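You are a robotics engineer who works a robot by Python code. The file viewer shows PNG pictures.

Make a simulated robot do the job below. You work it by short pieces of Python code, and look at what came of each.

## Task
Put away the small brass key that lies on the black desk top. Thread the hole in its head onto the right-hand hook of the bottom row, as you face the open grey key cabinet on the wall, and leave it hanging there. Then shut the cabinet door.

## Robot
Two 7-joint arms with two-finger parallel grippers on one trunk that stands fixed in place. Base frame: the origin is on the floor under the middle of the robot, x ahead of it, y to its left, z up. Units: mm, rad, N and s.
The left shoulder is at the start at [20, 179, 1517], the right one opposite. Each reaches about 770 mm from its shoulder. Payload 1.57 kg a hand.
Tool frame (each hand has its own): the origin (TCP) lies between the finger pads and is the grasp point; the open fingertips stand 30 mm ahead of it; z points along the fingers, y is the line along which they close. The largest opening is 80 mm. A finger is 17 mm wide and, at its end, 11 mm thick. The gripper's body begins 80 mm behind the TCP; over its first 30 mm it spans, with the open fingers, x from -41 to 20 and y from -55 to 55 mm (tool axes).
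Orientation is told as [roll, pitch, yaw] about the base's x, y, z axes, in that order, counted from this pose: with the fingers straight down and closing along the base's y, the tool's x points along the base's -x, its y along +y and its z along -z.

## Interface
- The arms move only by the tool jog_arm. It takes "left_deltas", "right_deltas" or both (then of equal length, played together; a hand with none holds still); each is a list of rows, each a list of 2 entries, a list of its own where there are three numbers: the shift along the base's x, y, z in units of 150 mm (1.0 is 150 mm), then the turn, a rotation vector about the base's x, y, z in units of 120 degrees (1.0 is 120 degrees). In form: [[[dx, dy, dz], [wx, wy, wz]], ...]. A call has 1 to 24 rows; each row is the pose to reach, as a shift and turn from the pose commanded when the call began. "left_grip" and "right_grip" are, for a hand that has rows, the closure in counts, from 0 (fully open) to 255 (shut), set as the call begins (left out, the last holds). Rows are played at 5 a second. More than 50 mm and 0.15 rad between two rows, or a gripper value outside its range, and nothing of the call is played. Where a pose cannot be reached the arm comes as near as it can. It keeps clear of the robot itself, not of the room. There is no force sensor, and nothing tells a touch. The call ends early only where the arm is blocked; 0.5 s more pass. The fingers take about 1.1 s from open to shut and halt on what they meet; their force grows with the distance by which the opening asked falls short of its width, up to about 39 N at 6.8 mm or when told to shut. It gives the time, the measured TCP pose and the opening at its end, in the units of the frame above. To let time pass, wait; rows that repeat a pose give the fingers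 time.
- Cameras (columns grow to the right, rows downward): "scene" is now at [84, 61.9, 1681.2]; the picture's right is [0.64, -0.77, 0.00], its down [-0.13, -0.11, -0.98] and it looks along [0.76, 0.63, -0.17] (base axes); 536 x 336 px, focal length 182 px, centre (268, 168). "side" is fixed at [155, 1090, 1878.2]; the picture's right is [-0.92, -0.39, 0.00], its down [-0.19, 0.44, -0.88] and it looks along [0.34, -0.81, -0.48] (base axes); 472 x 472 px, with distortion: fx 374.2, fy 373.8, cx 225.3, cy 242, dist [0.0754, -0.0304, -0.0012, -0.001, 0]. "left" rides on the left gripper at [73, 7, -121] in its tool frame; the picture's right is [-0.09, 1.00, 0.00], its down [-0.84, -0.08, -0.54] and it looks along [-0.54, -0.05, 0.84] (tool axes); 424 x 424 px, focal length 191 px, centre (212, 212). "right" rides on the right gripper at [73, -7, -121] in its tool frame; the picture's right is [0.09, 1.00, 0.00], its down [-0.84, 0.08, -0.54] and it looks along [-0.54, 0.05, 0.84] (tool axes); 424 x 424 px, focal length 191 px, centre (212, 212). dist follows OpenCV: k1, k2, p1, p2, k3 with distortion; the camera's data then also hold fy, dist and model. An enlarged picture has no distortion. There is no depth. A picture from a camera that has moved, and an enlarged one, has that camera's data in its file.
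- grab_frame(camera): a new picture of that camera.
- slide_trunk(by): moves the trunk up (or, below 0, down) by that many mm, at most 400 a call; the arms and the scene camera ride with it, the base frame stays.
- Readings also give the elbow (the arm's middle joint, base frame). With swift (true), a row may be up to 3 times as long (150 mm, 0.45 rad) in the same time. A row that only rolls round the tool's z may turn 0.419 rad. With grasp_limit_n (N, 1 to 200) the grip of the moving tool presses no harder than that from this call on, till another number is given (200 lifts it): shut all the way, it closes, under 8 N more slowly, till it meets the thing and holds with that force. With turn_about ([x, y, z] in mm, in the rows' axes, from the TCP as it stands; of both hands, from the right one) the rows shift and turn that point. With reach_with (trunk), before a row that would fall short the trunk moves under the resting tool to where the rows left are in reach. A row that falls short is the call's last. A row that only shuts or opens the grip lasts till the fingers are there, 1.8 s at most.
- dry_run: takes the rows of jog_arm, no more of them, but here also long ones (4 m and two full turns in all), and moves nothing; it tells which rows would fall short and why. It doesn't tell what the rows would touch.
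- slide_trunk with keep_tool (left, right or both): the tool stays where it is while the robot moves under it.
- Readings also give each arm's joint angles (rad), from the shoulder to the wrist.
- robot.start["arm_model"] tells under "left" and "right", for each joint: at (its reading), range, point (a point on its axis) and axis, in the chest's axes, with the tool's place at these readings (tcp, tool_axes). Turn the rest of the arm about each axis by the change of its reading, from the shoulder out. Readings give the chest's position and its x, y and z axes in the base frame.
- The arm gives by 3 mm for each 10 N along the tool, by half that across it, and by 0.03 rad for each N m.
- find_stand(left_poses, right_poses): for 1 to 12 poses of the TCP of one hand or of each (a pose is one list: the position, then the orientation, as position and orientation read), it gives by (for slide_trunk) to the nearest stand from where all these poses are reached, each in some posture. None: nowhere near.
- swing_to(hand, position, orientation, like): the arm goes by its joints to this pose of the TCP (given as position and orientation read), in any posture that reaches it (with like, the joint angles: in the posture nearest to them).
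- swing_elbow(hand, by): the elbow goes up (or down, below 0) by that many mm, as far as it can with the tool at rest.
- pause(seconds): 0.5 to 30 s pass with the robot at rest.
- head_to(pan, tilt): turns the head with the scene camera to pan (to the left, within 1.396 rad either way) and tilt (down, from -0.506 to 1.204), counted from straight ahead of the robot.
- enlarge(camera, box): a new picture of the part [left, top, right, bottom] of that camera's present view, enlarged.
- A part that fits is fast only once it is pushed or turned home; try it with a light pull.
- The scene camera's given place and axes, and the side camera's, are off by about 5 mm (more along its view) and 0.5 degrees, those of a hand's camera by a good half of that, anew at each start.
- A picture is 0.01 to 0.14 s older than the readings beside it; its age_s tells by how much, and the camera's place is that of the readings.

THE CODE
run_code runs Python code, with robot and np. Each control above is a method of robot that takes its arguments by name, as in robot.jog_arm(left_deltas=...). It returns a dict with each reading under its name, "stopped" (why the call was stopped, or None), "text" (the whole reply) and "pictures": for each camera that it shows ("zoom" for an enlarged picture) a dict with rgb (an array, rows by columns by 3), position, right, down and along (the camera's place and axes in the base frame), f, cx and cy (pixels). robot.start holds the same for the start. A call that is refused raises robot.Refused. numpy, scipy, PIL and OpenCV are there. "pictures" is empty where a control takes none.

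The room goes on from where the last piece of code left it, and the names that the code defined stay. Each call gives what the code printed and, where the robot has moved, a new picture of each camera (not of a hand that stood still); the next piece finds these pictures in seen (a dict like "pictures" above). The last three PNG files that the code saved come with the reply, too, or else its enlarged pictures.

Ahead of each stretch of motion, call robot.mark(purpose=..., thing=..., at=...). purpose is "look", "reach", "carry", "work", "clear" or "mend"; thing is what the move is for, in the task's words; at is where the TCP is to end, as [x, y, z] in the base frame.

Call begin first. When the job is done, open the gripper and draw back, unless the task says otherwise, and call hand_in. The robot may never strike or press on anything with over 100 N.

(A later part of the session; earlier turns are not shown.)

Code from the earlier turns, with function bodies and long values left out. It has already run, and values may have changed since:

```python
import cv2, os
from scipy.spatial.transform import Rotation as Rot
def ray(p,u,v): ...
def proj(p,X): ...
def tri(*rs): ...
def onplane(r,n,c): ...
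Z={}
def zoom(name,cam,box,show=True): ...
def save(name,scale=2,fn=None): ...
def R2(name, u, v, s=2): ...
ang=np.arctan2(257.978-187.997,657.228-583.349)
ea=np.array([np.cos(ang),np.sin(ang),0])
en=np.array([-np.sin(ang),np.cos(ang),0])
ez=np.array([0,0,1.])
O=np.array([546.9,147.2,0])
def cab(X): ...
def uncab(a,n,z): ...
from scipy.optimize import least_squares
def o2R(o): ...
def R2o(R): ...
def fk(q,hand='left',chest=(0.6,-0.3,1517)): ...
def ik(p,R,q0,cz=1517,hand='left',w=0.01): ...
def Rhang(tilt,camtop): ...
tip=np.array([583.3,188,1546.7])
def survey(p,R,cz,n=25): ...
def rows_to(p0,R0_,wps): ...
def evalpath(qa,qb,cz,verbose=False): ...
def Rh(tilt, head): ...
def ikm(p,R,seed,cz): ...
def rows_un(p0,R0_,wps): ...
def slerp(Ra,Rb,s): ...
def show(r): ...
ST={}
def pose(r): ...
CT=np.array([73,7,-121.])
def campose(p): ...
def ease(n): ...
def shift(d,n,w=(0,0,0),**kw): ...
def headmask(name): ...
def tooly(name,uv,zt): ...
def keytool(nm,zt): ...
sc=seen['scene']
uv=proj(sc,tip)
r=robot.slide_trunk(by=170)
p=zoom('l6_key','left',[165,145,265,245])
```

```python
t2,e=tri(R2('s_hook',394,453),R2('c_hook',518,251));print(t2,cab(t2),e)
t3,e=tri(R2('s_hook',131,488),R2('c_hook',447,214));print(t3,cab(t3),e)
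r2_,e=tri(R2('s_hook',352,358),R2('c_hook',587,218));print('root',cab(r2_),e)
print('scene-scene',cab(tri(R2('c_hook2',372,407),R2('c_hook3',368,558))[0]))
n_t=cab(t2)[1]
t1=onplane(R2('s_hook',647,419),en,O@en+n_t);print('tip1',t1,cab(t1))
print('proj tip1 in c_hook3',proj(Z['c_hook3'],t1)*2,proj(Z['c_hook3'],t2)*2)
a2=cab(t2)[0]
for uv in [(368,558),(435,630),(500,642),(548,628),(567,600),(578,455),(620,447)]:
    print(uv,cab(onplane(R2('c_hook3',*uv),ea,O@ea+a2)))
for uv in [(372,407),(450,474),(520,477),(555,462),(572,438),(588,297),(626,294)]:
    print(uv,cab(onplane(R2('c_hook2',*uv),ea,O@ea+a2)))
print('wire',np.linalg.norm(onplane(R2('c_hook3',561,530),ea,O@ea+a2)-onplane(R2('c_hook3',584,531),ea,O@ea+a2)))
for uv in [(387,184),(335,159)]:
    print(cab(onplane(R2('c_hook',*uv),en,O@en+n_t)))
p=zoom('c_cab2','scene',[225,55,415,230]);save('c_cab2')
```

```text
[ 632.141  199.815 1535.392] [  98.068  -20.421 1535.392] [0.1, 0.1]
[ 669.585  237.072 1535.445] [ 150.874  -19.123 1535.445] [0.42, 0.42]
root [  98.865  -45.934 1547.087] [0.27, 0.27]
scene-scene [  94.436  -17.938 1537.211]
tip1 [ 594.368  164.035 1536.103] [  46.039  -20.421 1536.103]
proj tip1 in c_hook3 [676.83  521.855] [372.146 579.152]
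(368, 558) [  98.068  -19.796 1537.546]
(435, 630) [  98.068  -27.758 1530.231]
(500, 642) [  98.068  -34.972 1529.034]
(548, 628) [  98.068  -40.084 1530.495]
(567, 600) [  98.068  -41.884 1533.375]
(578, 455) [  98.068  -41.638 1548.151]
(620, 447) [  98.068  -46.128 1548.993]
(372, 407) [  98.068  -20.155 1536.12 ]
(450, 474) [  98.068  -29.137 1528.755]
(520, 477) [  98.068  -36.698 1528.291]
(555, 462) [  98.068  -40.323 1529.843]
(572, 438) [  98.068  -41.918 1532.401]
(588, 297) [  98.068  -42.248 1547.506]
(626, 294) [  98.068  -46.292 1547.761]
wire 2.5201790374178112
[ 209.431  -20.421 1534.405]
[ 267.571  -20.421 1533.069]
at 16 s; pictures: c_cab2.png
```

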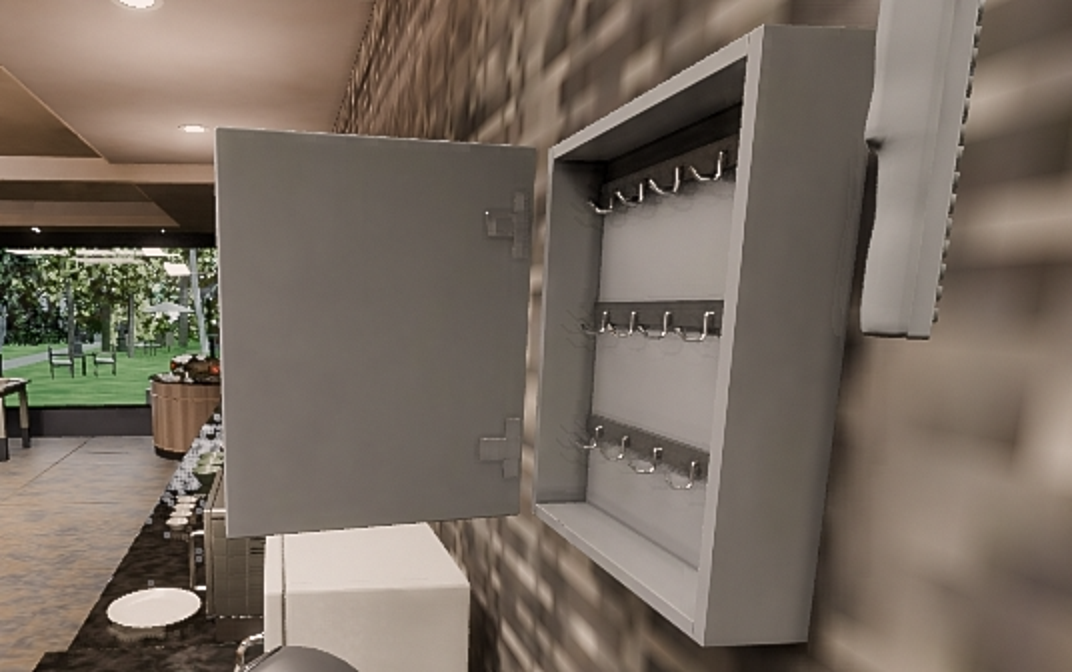

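```python
def toolpt(name,uv,ax,val):
    pT,RT=campose(Z[name]);o,d=R2(name,*uv)
    return RT.T@(onplane((o,d),RT[:,ax],RT[:,ax]@pT+val)-pT)
for uv in [(528,293),(600,284),(640,300),(672,410),(697,465),(742,471),(758,540),(847,780)]:
    print(uv,toolpt('l6_key',uv,0,7.1))
hole_t=toolpt('l6_key',(404,340),2,27.7);print(hole_t)
hole_t=hole_t+[0,0,1.15]
# wall direction from the cabinet's own edges is about 44.2 deg
R=Rh(0.40,0.5)
pT,RT=campose(Z['l6_key'])
Hgoal=uncab(47,45,1547);goal=Hgoal-R@hole_t;print(goal,R2o(R))
wps=[(pT+(goal-pT)*s,slerp(RT,R,s)) for s in ease(19)]
rows=rows_un(pT,RT,wps)
print(max(np.linalg.norm(np.diff([[0,0,0]]+[x[0] for x in rows],axis=0),axis=1))*150,max(np.linalg.norm(np.diff([[0,0,0]]+[x[1] for x in rows],axis=0),axis=1))*np.radians(120))
for p_,R_ in wps[::3]: print(cab(p_+30*R_[:,2]).round(0),cab(p_+R_@CT).round(0),cab(p_-210*R_[:,2]).round(0))
fin=uncab(46,-31,1528)-Rh(0.2,0.5)@hole_t
d=robot.dry_run(left_deltas=rows_un(pT,RT,wps+[(uncab(46,-20,1536)-R@hole_t,R),(fin,Rh(0.2,0.5))]));print(d['text'])
if 'every row' in d['text']:
    robot.mark(purpose='carry',thing='small brass key to the right-hand hook of the bottom row',at=list(map(float,goal)))
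    r=robot.jog_arm(left_deltas=rows);show(r);ST['p7']=r
    p=zoom('l7','left',[150,100,280,230]);save('l7');print(campose(p))
```

```text
(528, 293) [ 7.1   14.083 29.881]
(600, 284) [ 7.1   21.337 30.592]
(640, 300) [ 7.1   24.743 25.926]
(672, 410) [ 7.1   24.564  2.723]
(697, 465) [ 7.1   25.195 -6.975]
(742, 471) [ 7.1   28.526 -8.49 ]
(758, 540) [  7.1    27.883 -18.778]
(847, 780) [  7.1    28.132 -46.1  ]
[ 4.131  1.371 27.7  ]
[ 531.505  233.433 1554.43 ] [0.    1.171 2.338]
39.91039973327292 0.10976858588871218
[ 128.  314. 1091.] [ 175.  260. 1243.] [ 127.  316. 1331.]
[ 120.  284. 1138.] [ 156.  246. 1297.] [ 109.  315. 1376.]
[ 107.  231. 1224.] [ 124.  223. 1391.] [  81.  314. 1448.]
[  89.  167. 1329.] [  90.  201. 1494.] [  58.  308. 1521.]
[  70.  107. 1433.] [  62.  180. 1584.] [  47.  294. 1581.]
[  55.   63. 1512.] [  46.  163. 1646.] [  46.  276. 1621.]
[  48.   46. 1543.] [  40.  156. 1669.] [  46.  267. 1636.]
every row is in reach
stopped None
time 19.8
left_position [533.1, 232.0, 1555.7]
left_orientation [-0.004, 1.173, 2.33]
left_width 22.4
left_joint angles [2.429, -0.086, 2.29, 1.513, 1.752, 1.566, -1.946]
left_elbow [224.3, 175.1, 1705.0]
chest position [0.6, -1.1, 1497.1]
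(array([ 531.833,  232.567, 1556.77 ]), array([[ 0.264, -0.72 ,  0.641],
       [-0.278, -0.694, -0.665],
       [ 0.923, -0.003, -0.384]]))
at 20 s; pictures: scene, left, side, l7.png
```

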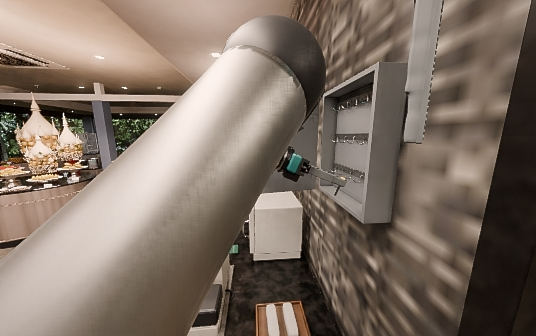

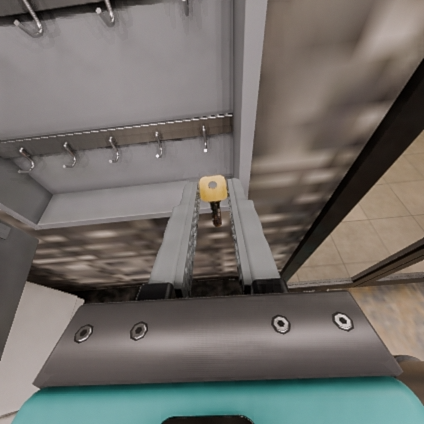

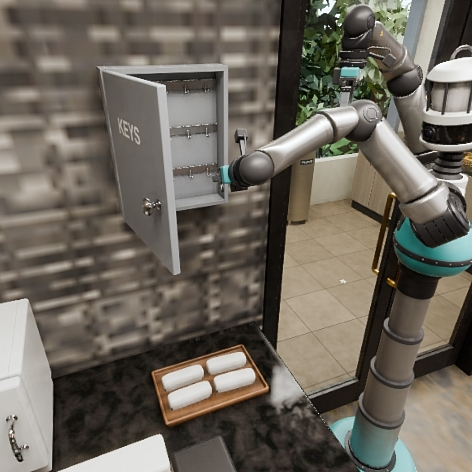

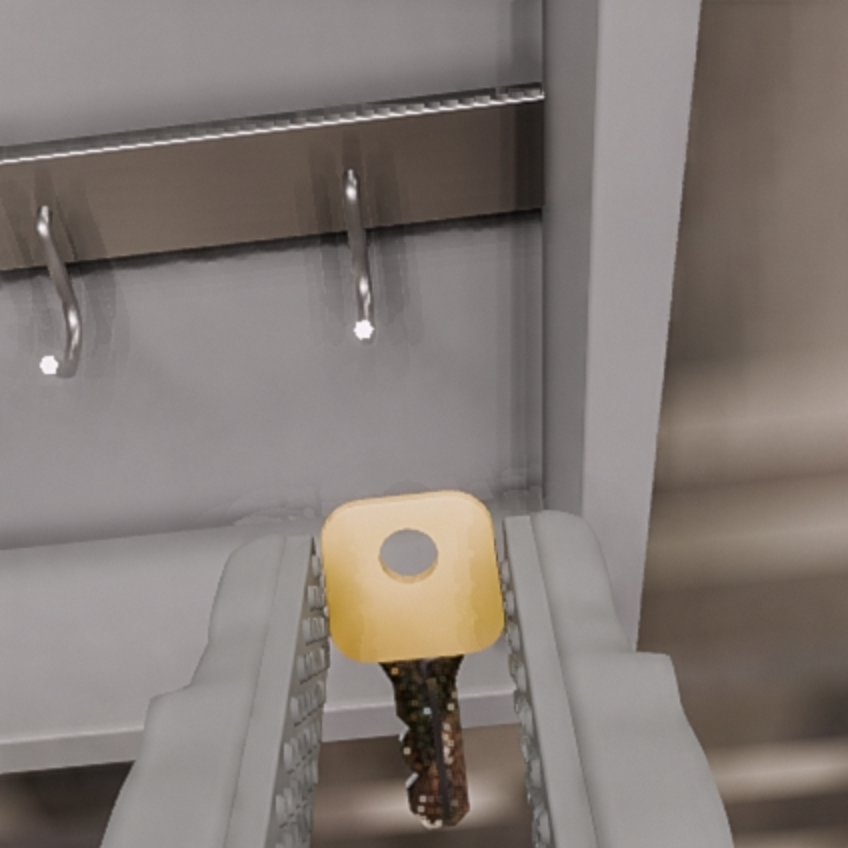

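```python
p=zoom('l7w','left',[10,110,250,230]);save('l7w')
p=zoom('c7','scene',[318,160,372,200]);save('c7')
p=zoom('l7h','left',[185,120,235,200]);save('l7h')
print(toolpt('l7',(408.5,555),2,27.7))
for nm,uv,uv2 in [('t1',(364,329),None),('t2',(49,364),None)]:
    print(nm,cab(onplane(R2('l7',*uv),en,O@en-20.4)),cab(onplane(R2('l7',*uv),ez,1536)))
X,e=tri(R2('l7',49,364),R2('c_hook2',372,407));print(cab(X),e)
X,e=tri(R2('l7',49,364),R2('c_hook3',368,558));print(cab(X),e)
pT,RT=campose(Z['l7']);print('hole',cab(pT+RT@hole_t))
```

```text
[ 4.139  1.374 27.7  ]
t1 [  53.502  -20.4   1535.484] [  53.449  -19.726 1536.   ]
t2 [ 108.545  -20.4   1534.105] [ 107.59   -17.951 1536.   ]
[ 110.172  -25.95  1531.556] [1.39, 1.39]
[ 107.093  -22.086 1536.321] [3.11, 3.11]
hole [  46.644   44.102 1549.508]
at 20 s; pictures: l7w.png, c7.png, l7h.png
```

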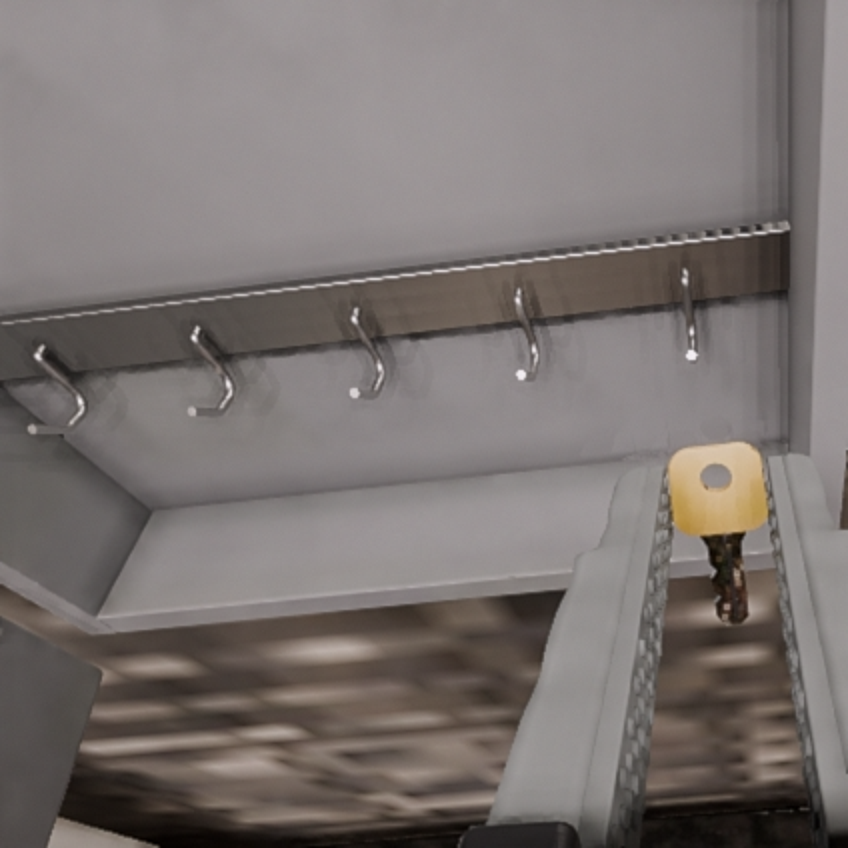

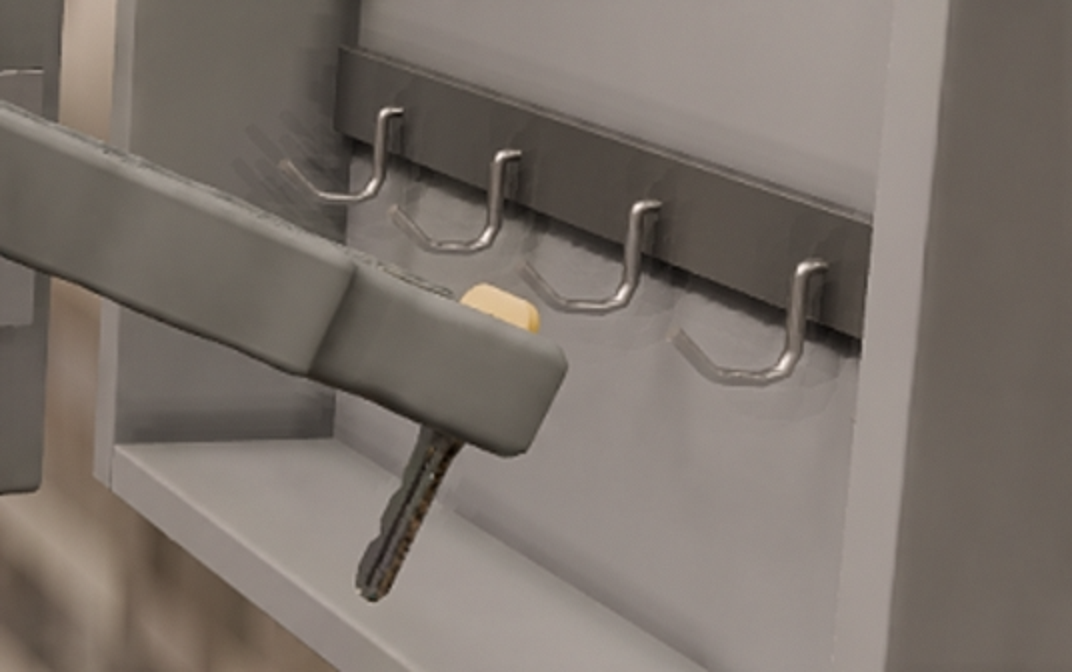

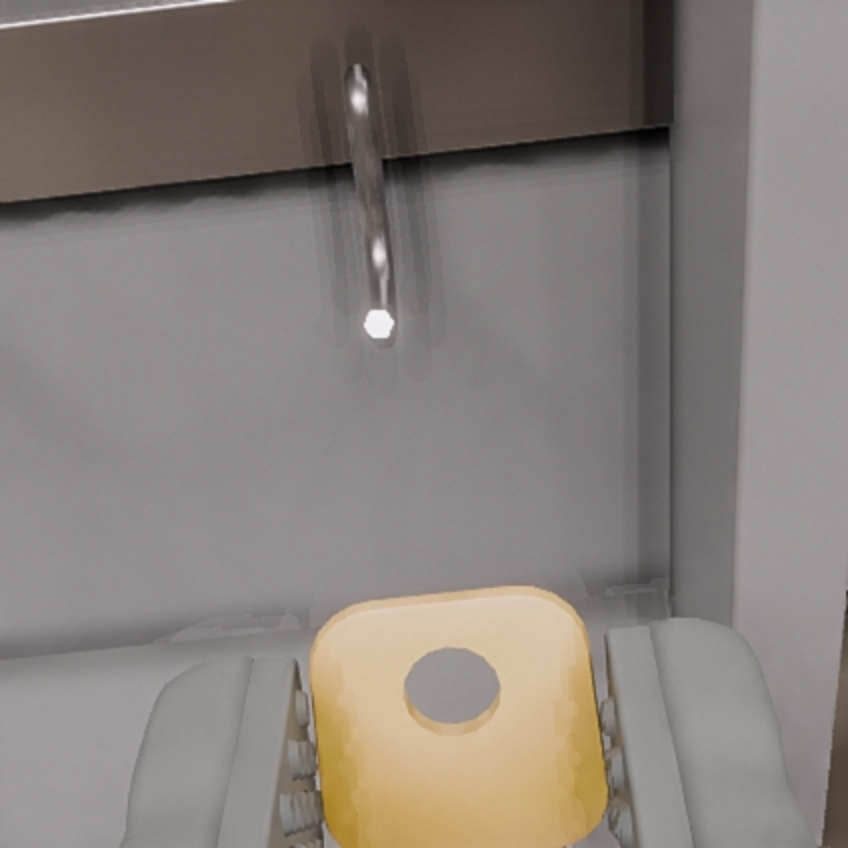

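```python
tipE=onplane(R2('l7h',379,324),en,O@en-21);print(cab(tipE))
pT,RT=campose(Z['l7']);Hn=pT+RT@hole_t
los=RT@(hole_t-CT);los/=np.linalg.norm(los);print(los@ea,los@en,los[2])
d=tipE-22*los-Hn;print(d,cab(Hn+d))
r=shift(d,6);show(r);ST['p8']=r
p=zoom('l8w','left',[10,130,250,250]);save('l8w')
p=zoom('c8','scene',[325,160,379,200]);save('c8')
p=zoom('l8h','left',[185,150,240,205]);save('l8h')
pT,RT=campose(p);print(cab(pT+RT@hole_t))
```

```text
[  53.626  -21.    1534.854]
0.04164961316609558 -0.6780574400593891 -0.7338279210436345
[ 38.915 -32.263   1.49 ] [  52.709   -6.083 1550.998]
stopped None
time 21.5
left_position [571.0, 200.7, 1557.6]
left_orientation [-0.003, 1.171, 2.332]
left_width 22.4
left_joint angles [2.342, -0.145, 2.286, 1.381, 1.85, 1.518, -1.833]
left_elbow [245.3, 157.6, 1688.2]
chest position [0.6, -0.9, 1496.8]
[  52.616   -5.784 1550.551]
at 21 s; pictures: scene, left, side, l8w.png, c8.png, l8h.png
```

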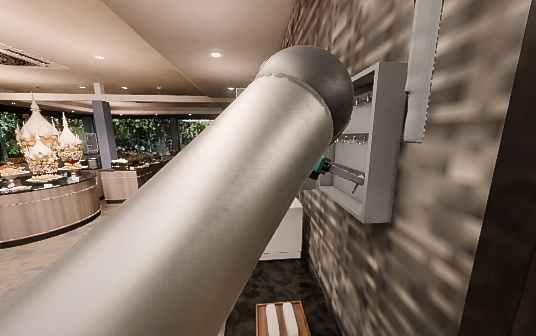

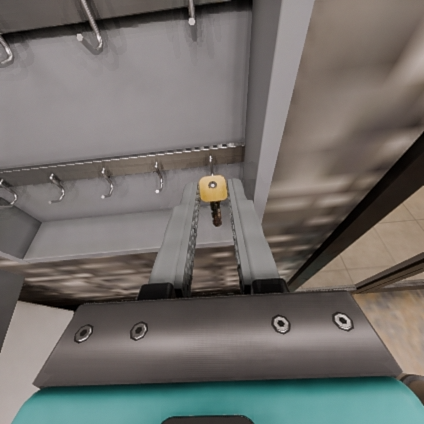

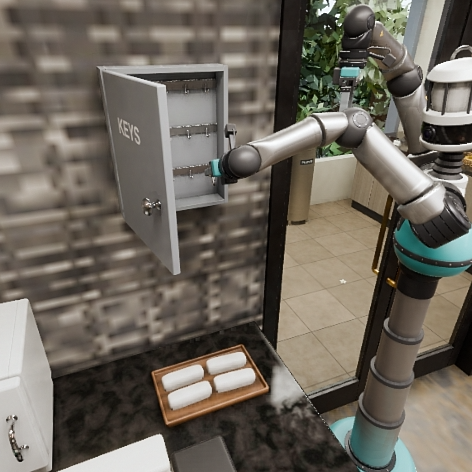

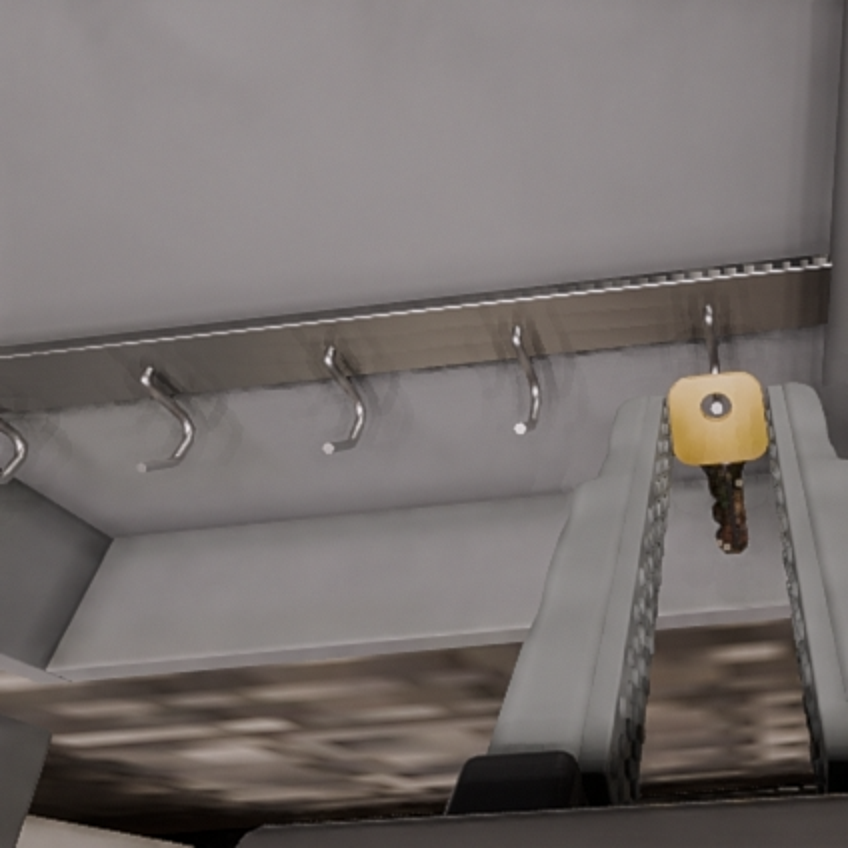

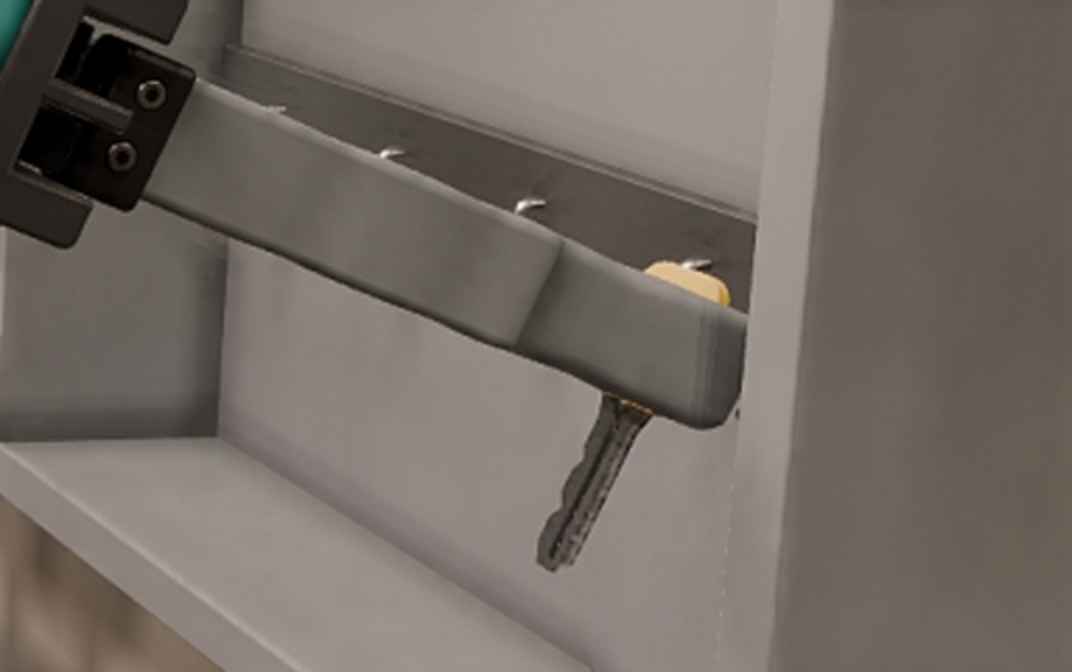

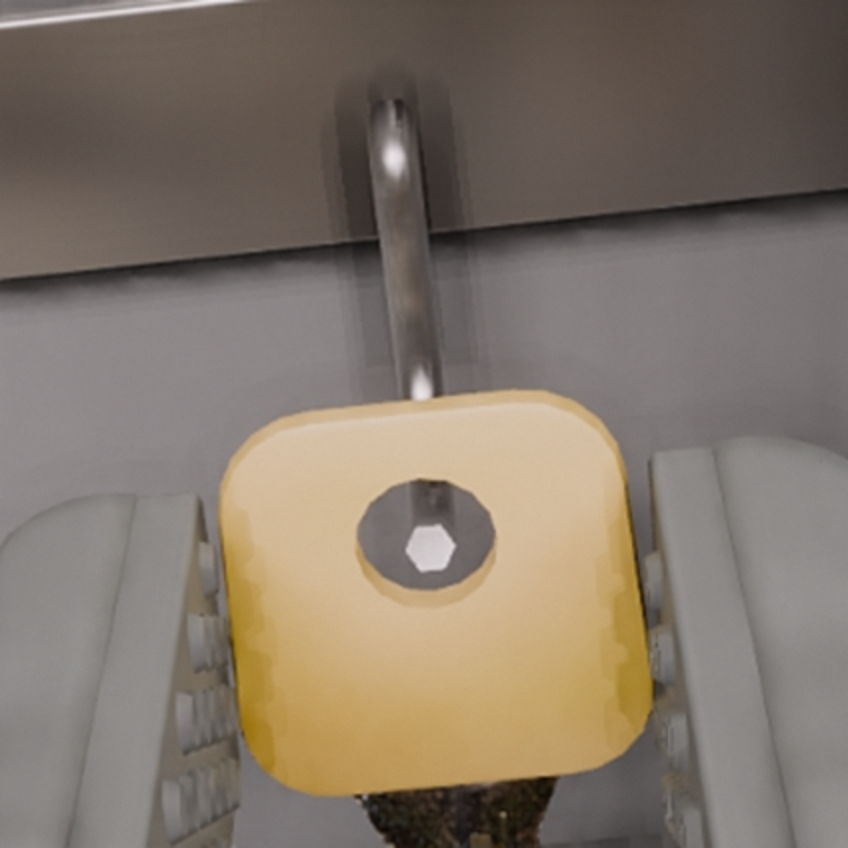

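```python
obs=[]
for i,uv in enumerate([(691,355),(521,374),(354,392),(192,411),(32,429)]): obs.append(('l7w','L',0,('t',i),uv,1))
for i,uv in enumerate([(717,408),(520,428),(329,448),(143,468)]): obs.append(('l8w','L',1,('t',i),uv,1))
obs+= [('l7h','L',0,('t',0),(379,324),1.5),('l8h','L',1,('t',0),(431,548),1.5)]
for i,uv in enumerate([(678,334),(527,265),(394,209),(285,163)]): obs.append(('c7','C',2,('t',i+1),uv,3))
obs+= [('c_hook2','C',3,('t',1),(372,407),3),('c_hook2','C',3,('t',2),(119,277),3),('c_hook3','C',4,('t',1),(368,558),3),('c_hook3','C',4,('t',2),(107,600),3)]
for i,uv in enumerate([(647,419),(394,453),(131,488)]): obs.append(('s_hook','S',5,('t',i),uv,1.5))
obs+= [('c7','C',2,('k',0),(370,600),4),('c8','C',2,('k',1),(552,571),4)]
bt_dir=toolpt('l7',(441,828),2,28.85)
def model(x):
    t0=x[0:3];th=x[3];pitch=x[4]
    cams={'L':x[5:11],'C':x[11:17],'S':x[17:23]};fr=x[23:41].reshape(6,3)
    res=[]
    for nm,c,fi,(kind,i),uv,sg in obs:
        p=dict(Z[nm]);e=cams[c] if c!='L' else np.zeros(6)
        Rc=np.c_[p['right'],p['down'],p['along']]
        p['position']=p['position']+Rc@e[:3]+fr[fi];Rc=Rc@Rot.from_rotvec(e[3:]).as_matrix()
        p['right'],p['down'],p['along']=Rc.T
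        if kind=='t': X=t0+i*pitch*np.array([np.cos(th),np.sin(th),0])
        else:
            pT,RT=campose(Z[['l7w','l8w'][i]]);X=pT+fr[i]+RT@bt_dir
        res+=list((proj(p,X)*2-uv)/sg)
    res+=list(cams['L'])+list(cams['C'][:3]/6)+list(cams['C'][3:]/0.011)+list(cams['S'][:3]/6)+list(cams['S'][3:]/0.011)+list(fr.ravel()/0.7)
    return np.array(res)
x0=np.zeros(41);x0[:3]=tipE;x0[3]=ang;x0[4]=54
s=least_squares(model,x0);x=s.x
C=np.linalg.inv(s.jac.T@s.jac)
print('cost',s.cost,'tip',cab(x[:3]),'angle',np.degrees(x[3]),'pitch',x[4]);print(x[11:23]);print(x[23:].reshape(6,3))
pT,RT=campose(Z['l8h']);Hn=pT+RT@hole_t+x[26:29]
rel=x[:3]-Hn;print('tip from hole',rel@ea,rel@en,rel[2],'along',rel@los)
g=np.zeros(41);g[:3]=los;g[26:29]=-los;print('sd',np.sqrt(g@C@g))
print(toolpt('l8h',(427,534),2,28.85),hole_t)
```

```text
cost 26.690086371067522 tip [  53.309  -18.623 1536.101] angle 45.265045064543536 pitch 53.712051628630235
[ -1.016   6.614   3.776   0.009  -0.008  -0.008  -3.895   3.463 -16.655
  -0.001  -0.003   0.003]
[[-0.45   0.098 -0.247]
 [ 0.469 -0.355  0.277]
 [-0.478  0.53  -0.026]
 [ 0.256  0.061  1.061]
 [ 0.24  -0.558 -1.133]
 [-0.038  0.225  0.067]]
tip from hole 0.5970990785385308 -12.25868093777995 -14.72774710403155 along 19.144590799826744
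sd 0.7130289010864275
[ 4.02   1.418 28.85 ] [ 4.131  1.371 28.85 ]
at 21 s; pictures: none, as the robot has not moved
```

```python
robot.mark(purpose='work',thing='thread the key onto the right-hand hook of the bottom row',at=list(map(float,pT+0.6*ea-22*en-22*ez)))
r=shift(0.6*ea-16.4*en-18.5*ez,8);show(r);ST['p9']=r
p=zoom('l9w','left',[10,130,250,250]);save('l9w')
p=zoom('l9h','left',[185,150,240,205]);save('l9h')
pT,RT=campose(p);print(cab(pT+RT@hole_t))
```

```text
stopped None
time 23.3
left_position [581.6, 189.6, 1538.9]
left_orientation [-0.004, 1.171, 2.332]
left_width 22.4
left_joint angles [2.3, -0.161, 2.313, 1.372, 1.887, 1.482, -1.852]
left_elbow [250.1, 154.0, 1679.0]
chest position [0.6, -1.0, 1496.8]
[  53.122  -22.634 1531.409]
at 23 s; pictures: scene, left, side, l9w.png, l9h.png
```

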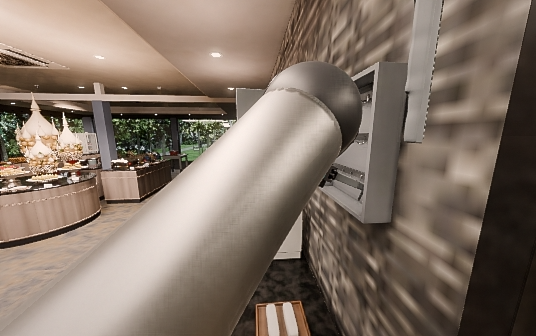

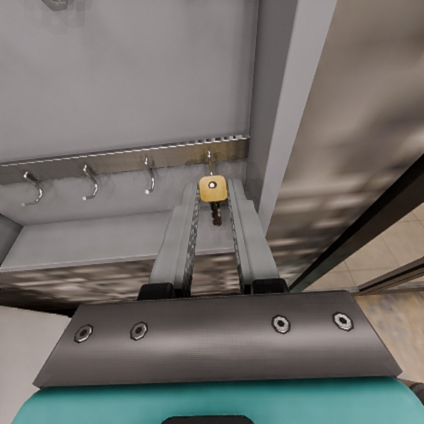

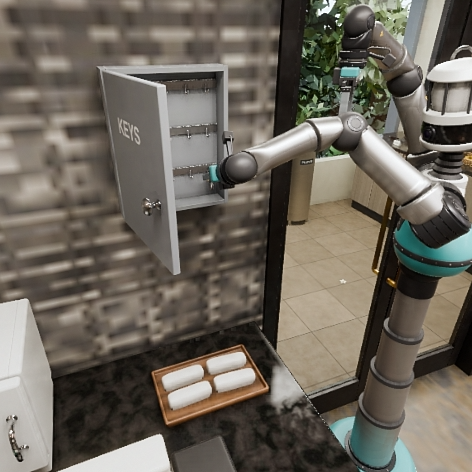

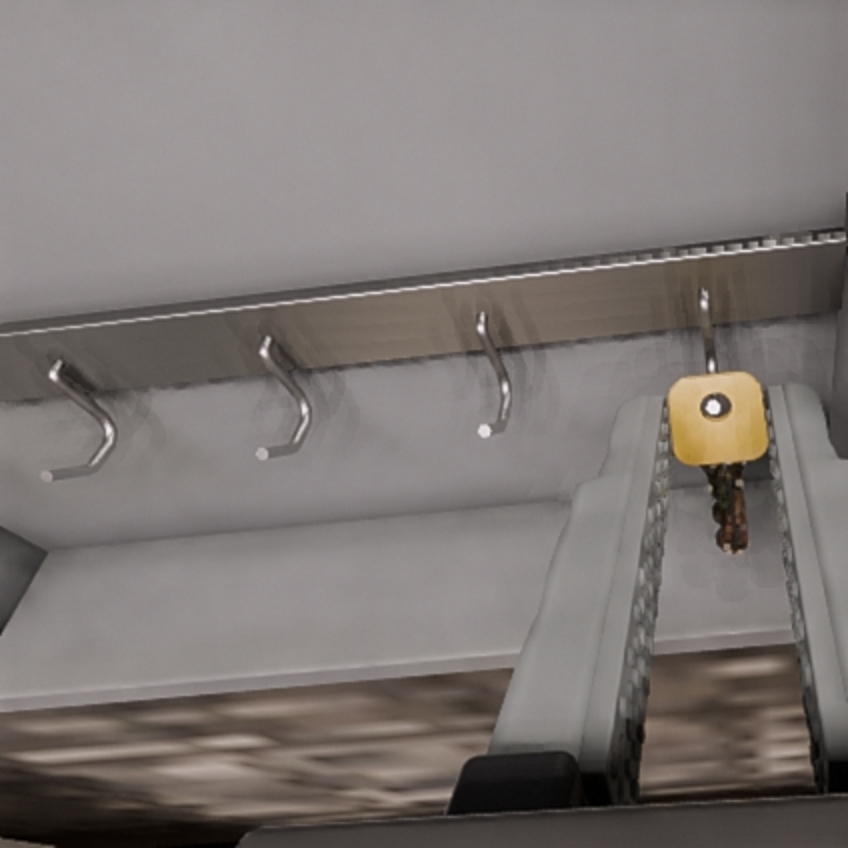

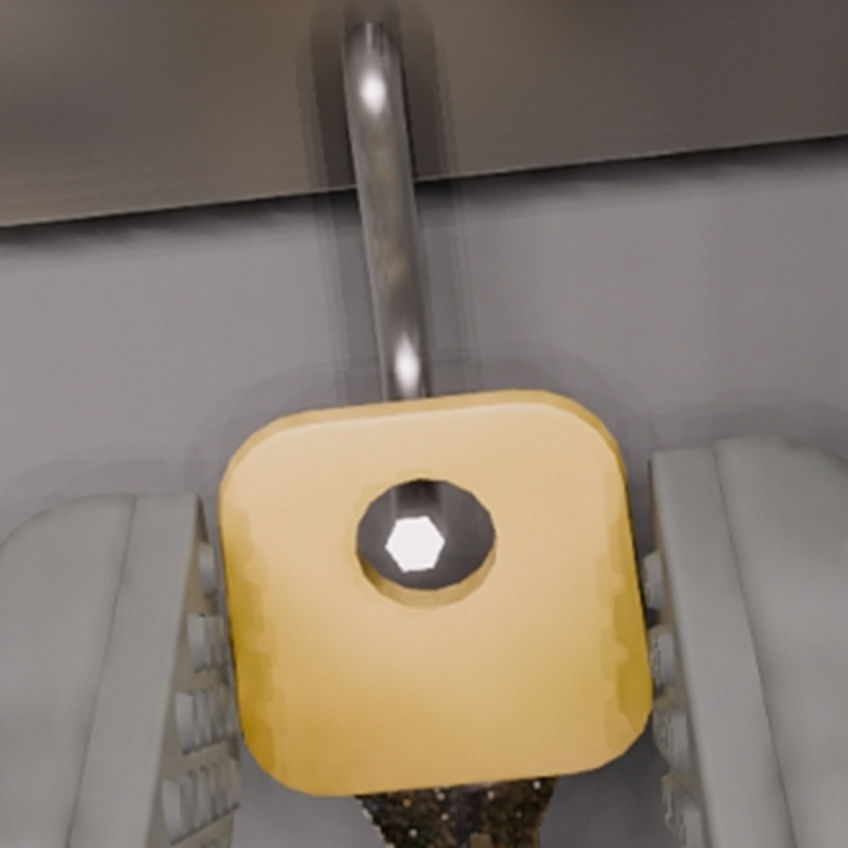

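```python
def reltip(nm,uvs,pitch=53.71,th=None):
    pT,RT=campose(Z[nm]);Hn=pT+RT@hole_t
    def f(y):
        return np.concatenate([proj(Z[nm],y[:3]+i*pitch*np.array([np.cos(y[3]),np.sin(y[3]),y[4]]))*2-uv for i,uv in uvs]+[[(y[3]-np.radians(45.2))/0.002,y[4]/0.002]])
    s=least_squares(f,np.r_[tipE,0.785,0]);rel=s.x[:3]-Hn
    return np.array([rel@ea,rel@en,rel[2]]),s.cost,np.degrees(s.x[3:])
print(reltip('l8w',list(enumerate([(717,408),(520,428),(329,448),(143,468)]))))
print(reltip('l9w',list(enumerate([(713,407),(485,431),(262,454),(47,476)]))))
# profile of hook 4 (seen from the side) relative to its tip
pT,RT=campose(Z['l9w']);rl=reltip('l9w',list(enumerate([(713,407),(485,431),(262,454),(47,476)])))[0]
T1=pT+RT@hole_t+rl[0]*ea+rl[1]*en+rl[2]*ez
ea2=np.array([np.cos(np.radians(45.2)),np.sin(np.radians(45.2)),0]);en2=np.cross(ez,ea2)
for uv in [(47,476),(93,468),(108,445),(110,430),(103,415),(56,372),(60,362)]:
    X=onplane(R2('l9w',*uv),ea2,ea2@T1+3*53.71)-T1;print(uv,round(X@en2,1),round(X[2],1))
for uv in [(846,238),(838,312)]:
    X=onplane(R2('l9w',*uv),en2,en2@T1-26)-T1;print('wall',round(X@ea2,1))
```

```text
(array([  0.737, -12.208, -14.56 ]), np.float64(0.8607316533963694), array([45.197, -0.036]))
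(array([0.454, 5.439, 5.093]), np.float64(0.6239127761786949), array([45.207, -0.038]))
(47, 476) -0.1 -0.2
(93, 468) -8.8 -8.5
(108, 445) -16.8 -8.9
(110, 430) -20.7 -7.4
(103, 415) -23.0 -3.9
(56, 372) -24.1 10.8
(60, 362) -27.1 11.3
wall -33.4
wall -33.0
at 23 s; pictures: none, as the robot has not moved
```

```python
way=np.array([[-5.4,-5.1],[-8.8,-8.3],[-11,-9.3],[-13.5,-9.8]])
Lc=np.r_[0,np.cumsum(np.linalg.norm(np.diff(way,axis=0),axis=1))]
rows=[]
for s in ease(8):
    n_,z_=np.interp(s*Lc[-1],Lc,way[:,0])-way[0,0],np.interp(s*Lc[-1],Lc,way[:,1])-way[0,1]
    rows.append([list(map(float,(en2*n_+ez*z_+ea2*0.4*s)/150)),list(map(float,-ea2*0.2*s*s/np.radians(120)))])
ta=list(map(float,RT@hole_t))
r=robot.jog_arm(left_deltas=rows,turn_about=ta);show(r);ST['p10']=r
p=zoom('l10w','left',[10,130,250,250]);save('l10w')
p=zoom('l10h','left',[185,150,240,205]);save('l10h')
pT,RT=campose(p);print(cab(pT+RT@hole_t))
```

```text
stopped None
time 25.2
left_position [587.4, 184.1, 1528.6]
left_orientation [-0.026, 1.371, 2.314]
left_width 22.4
left_joint angles [2.243, -0.147, 2.354, 1.452, 2.105, 1.552, -2.005]
left_elbow [261.9, 155.3, 1660.6]
chest position [0.4, -0.0, 1496.1]
[  53.924  -30.192 1527.443]
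at 25 s; pictures: scene, left, side, l10w.png, l10h.png
```

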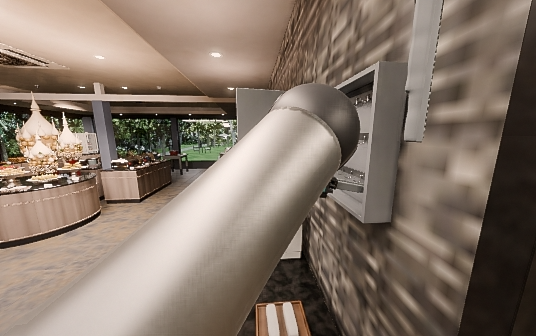

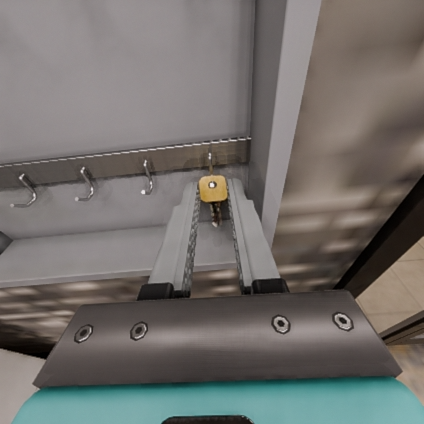

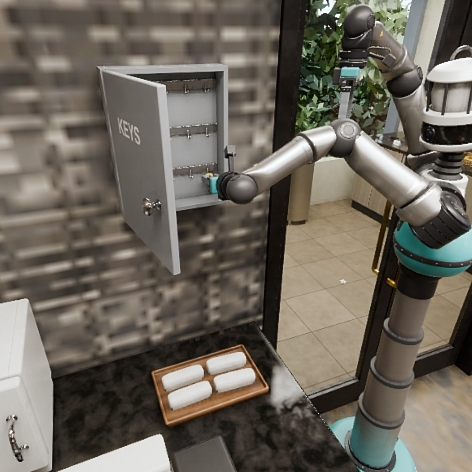

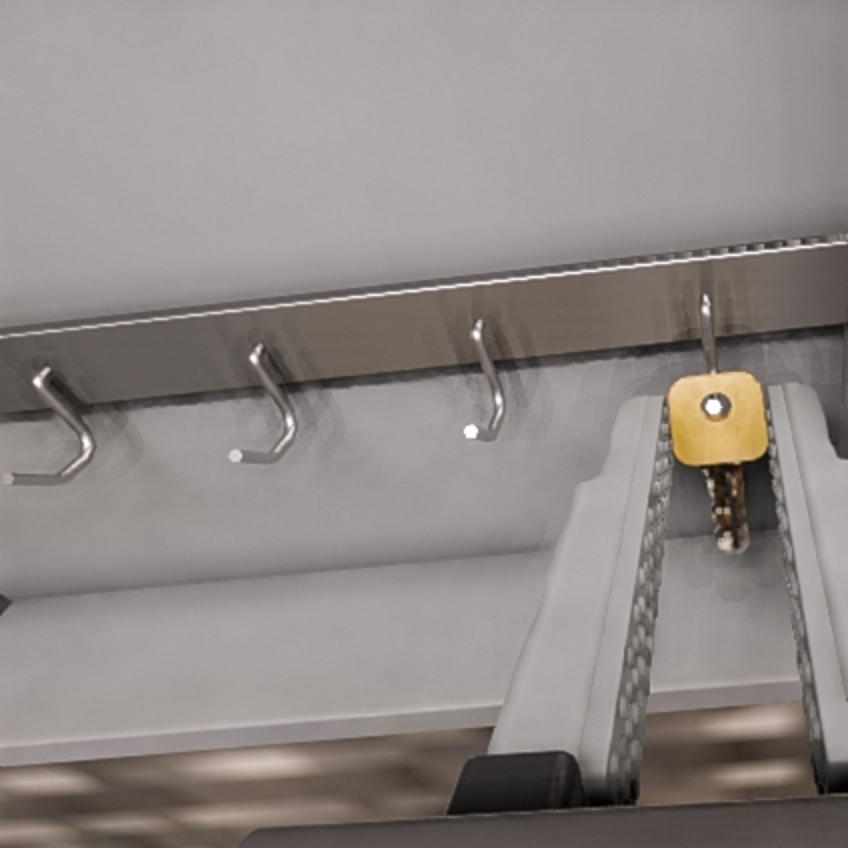

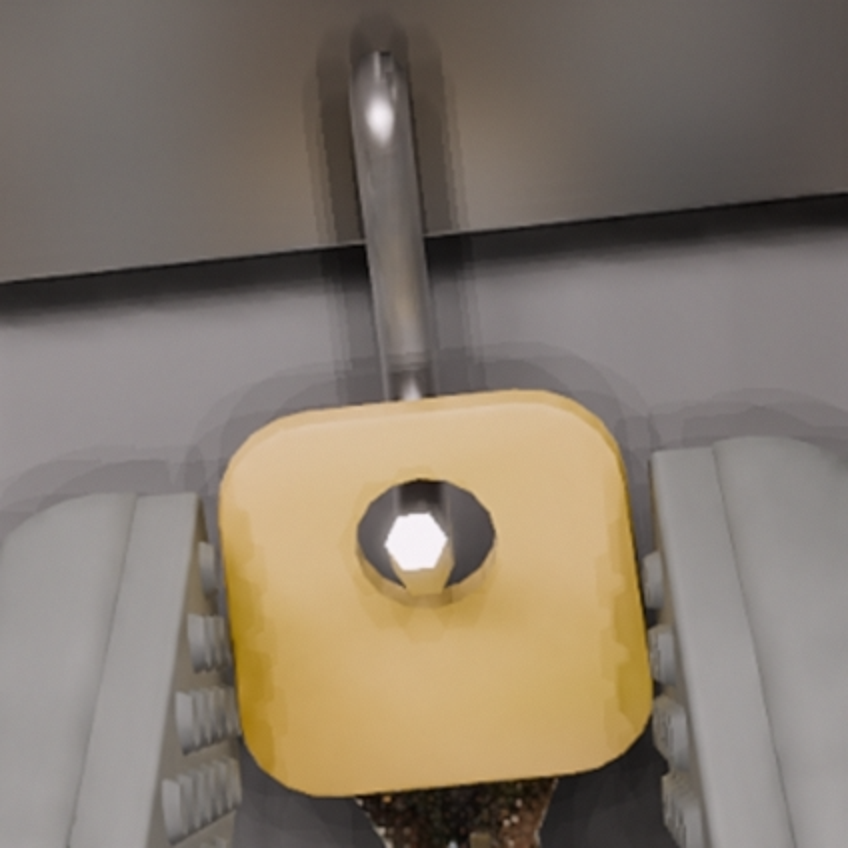

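```python
rl=reltip('l10w',list(enumerate([(713,406),(471,431),(236,456),(9,479)])));print(rl)
if 10<rl[0][1]<18:
    robot.mark(purpose='clear',thing='small brass key',at=list(map(float,pT)))
    r=robot.jog_arm(left_deltas=[[[0,0,0],[0,0,0]]],left_grip=158);show(r);ST['p11']=r
    p=zoom('l11h','left',[170,145,260,235]);save('l11h')
```

```text
(array([ 0.006, 13.339,  9.281]), np.float64(1.4370550195960092), array([45.235, -0.109]))
stopped None
time 25.7
left_position [588.5, 183.4, 1528.2]
left_orientation [-0.026, 1.371, 2.312]
left_width 30.3
left_joint angles [2.241, -0.145, 2.354, 1.445, 2.105, 1.55, -2.004]
left_elbow [260.9, 156.5, 1660.4]
chest position [0.4, -0.0, 1496.1]
at 26 s; pictures: scene, left, side, l11h.png
```

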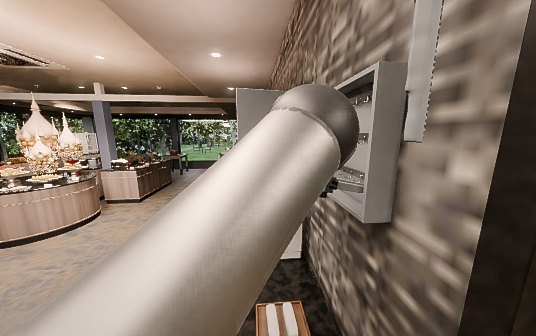

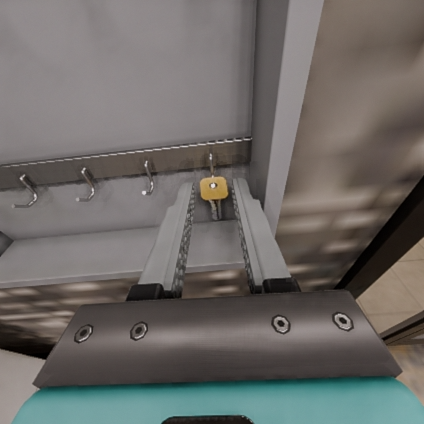

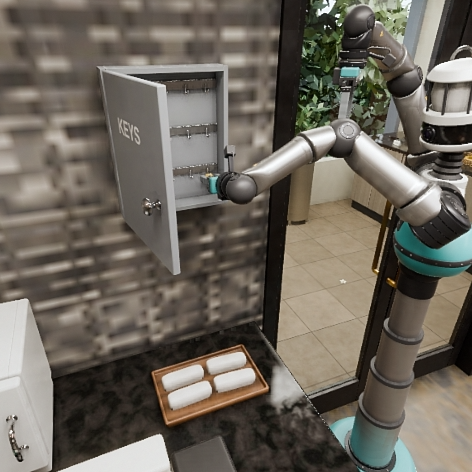

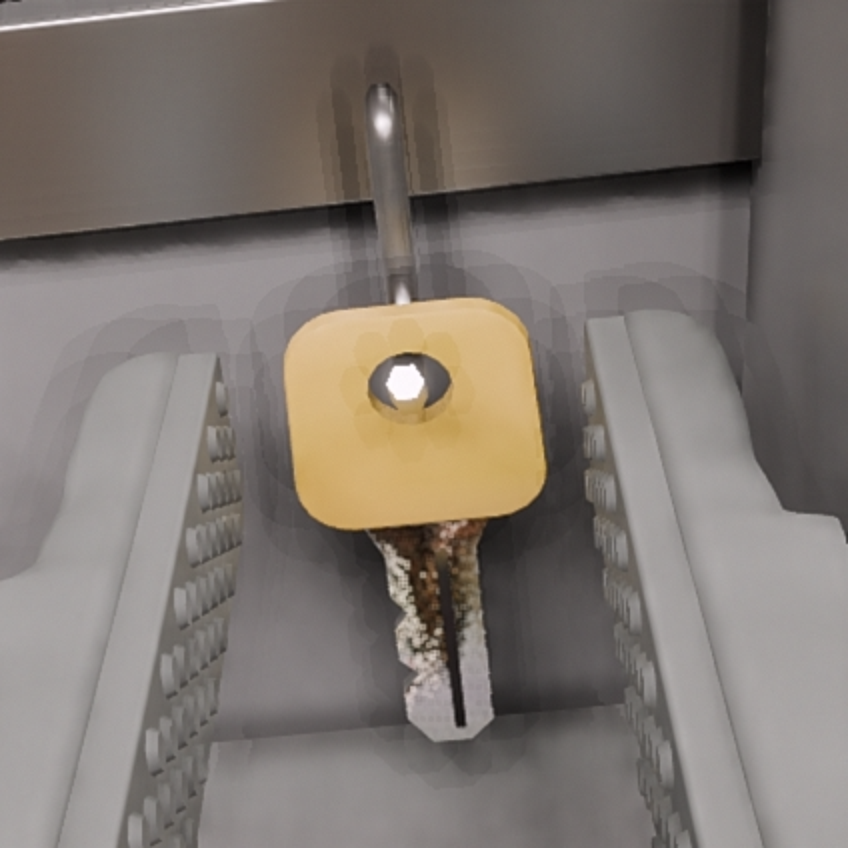

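```python
def corr(nm,c):
    p=dict(Z[nm]);e={'C':x[11:17],'S':x[17:23]}[c]
    Rc=np.c_[p['right'],p['down'],p['along']]
    p['position']=p['position']+Rc@e[:3];Rc=Rc@Rot.from_rotvec(e[3:]).as_matrix()
    p['right'],p['down'],p['along']=Rc.T
    return p
def RS(uv,nm='s_cab'): return ray(corr(nm,'S'),uv[0]/2,uv[1]/2)
def RC(uv,nm='c_cab2'): return ray(corr(nm,'C'),uv[0]/2,uv[1]/2)
O2,e=tri(RS((736,595)),RC((705,645)));print(O2,e);zb=O2[2];O2=O2*[1,1,0]
def cab2(X): X=np.array(X)-O2;return np.array([X@ea2,X@en2,X[2]])
def uncab2(a,n,z): return O2+a*ea2+n*en2+z*ez
print('hook tip',cab2(x[:3]))
for nm,a,b in [('top r',(736,59),(764,25)),('top l',(226,67),(549,147)),('free bot in',(547,877),(228,537)),('free top in',(491,137),(217,128))]:
    X,e=tri(RS(a),RC(b));print(nm,cab2(X),e)
zd=tri(RS((547,877)),RC((228,537)))[0][2]
print('hinge bot in',cab2(onplane(RC((518,514)),ez,zd)),'cab bot left',cab2(onplane(RC((533,513)),ez,zb)))
A=onplane(RS((328,668)),ez,zd);B=onplane(RS((522,884)),ez,zd);print('outer',cab2(A),cab2(B),np.linalg.norm(A-B))
u=(B-A)/np.linalg.norm(B-A);nd=np.cross(u,ez)
K=onplane(RS((457,602)),nd,nd@A);print('knob base',cab2(K),(K-B)@u,nd@ea2)
Kh=onplane(RS((412,610)),u,u@K);print('knob head',cab2(Kh),(Kh-K)@nd,[cab2(onplane(RS(uv),u,u@K)) for uv in [(410,577),(417,645)]])
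# hand camera: door's lower hinge corner and cabinet's front plane
print('l7w door corner',cab2(onplane(R2('l7w',102,674),ez,zd)),'cab corner',cab2(onplane(R2('l7w',96,633),ez,zb)), 'floor front',cab2(onplane(R2('l7w',500,592),ez,zb)))
pT,RT=campose(Z['l11h']);print('tip now',cab2(pT+30*RT[:,2]))
```

```text
[ 551.108  153.737 1450.364] [0.09, 0.09]
hook tip [  45.111  -21.865 1536.101]
top r [   0.675    1.316 1813.214] [0.73, 0.73]
top l [ 308.746    1.528 1818.794] [0.14, 0.14]
free bot in [ 237.042  315.041 1451.436] [0.24, 0.24]
free top in [ 238.663  317.574 1810.821] [0.46, 0.46]
hinge bot in [ 294.899   18.783 1451.436] cab bot left [ 301.281    0.247 1450.364]
outer [ 302.206   13.685 1451.436] [ 250.862  316.01  1451.436] 306.6539614675396
knob base [ 259.908  262.748 1590.048] -54.02501071981858 0.9858834126673738
knob head [ 283.25   266.712 1591.151] 23.67601735050834 [array([ 282.387,  266.565, 1608.397]), array([ 282.727,  266.623, 1572.083])]
l7w door corner [ 289.202   21.572 1451.436] cab corner [ 302.421    1.139 1450.364] floor front [ 133.562    0.285 1450.364]
tip now [  47.643  -35.128 1523.379]
at 26 s; pictures: none, as the robot has not moved
```

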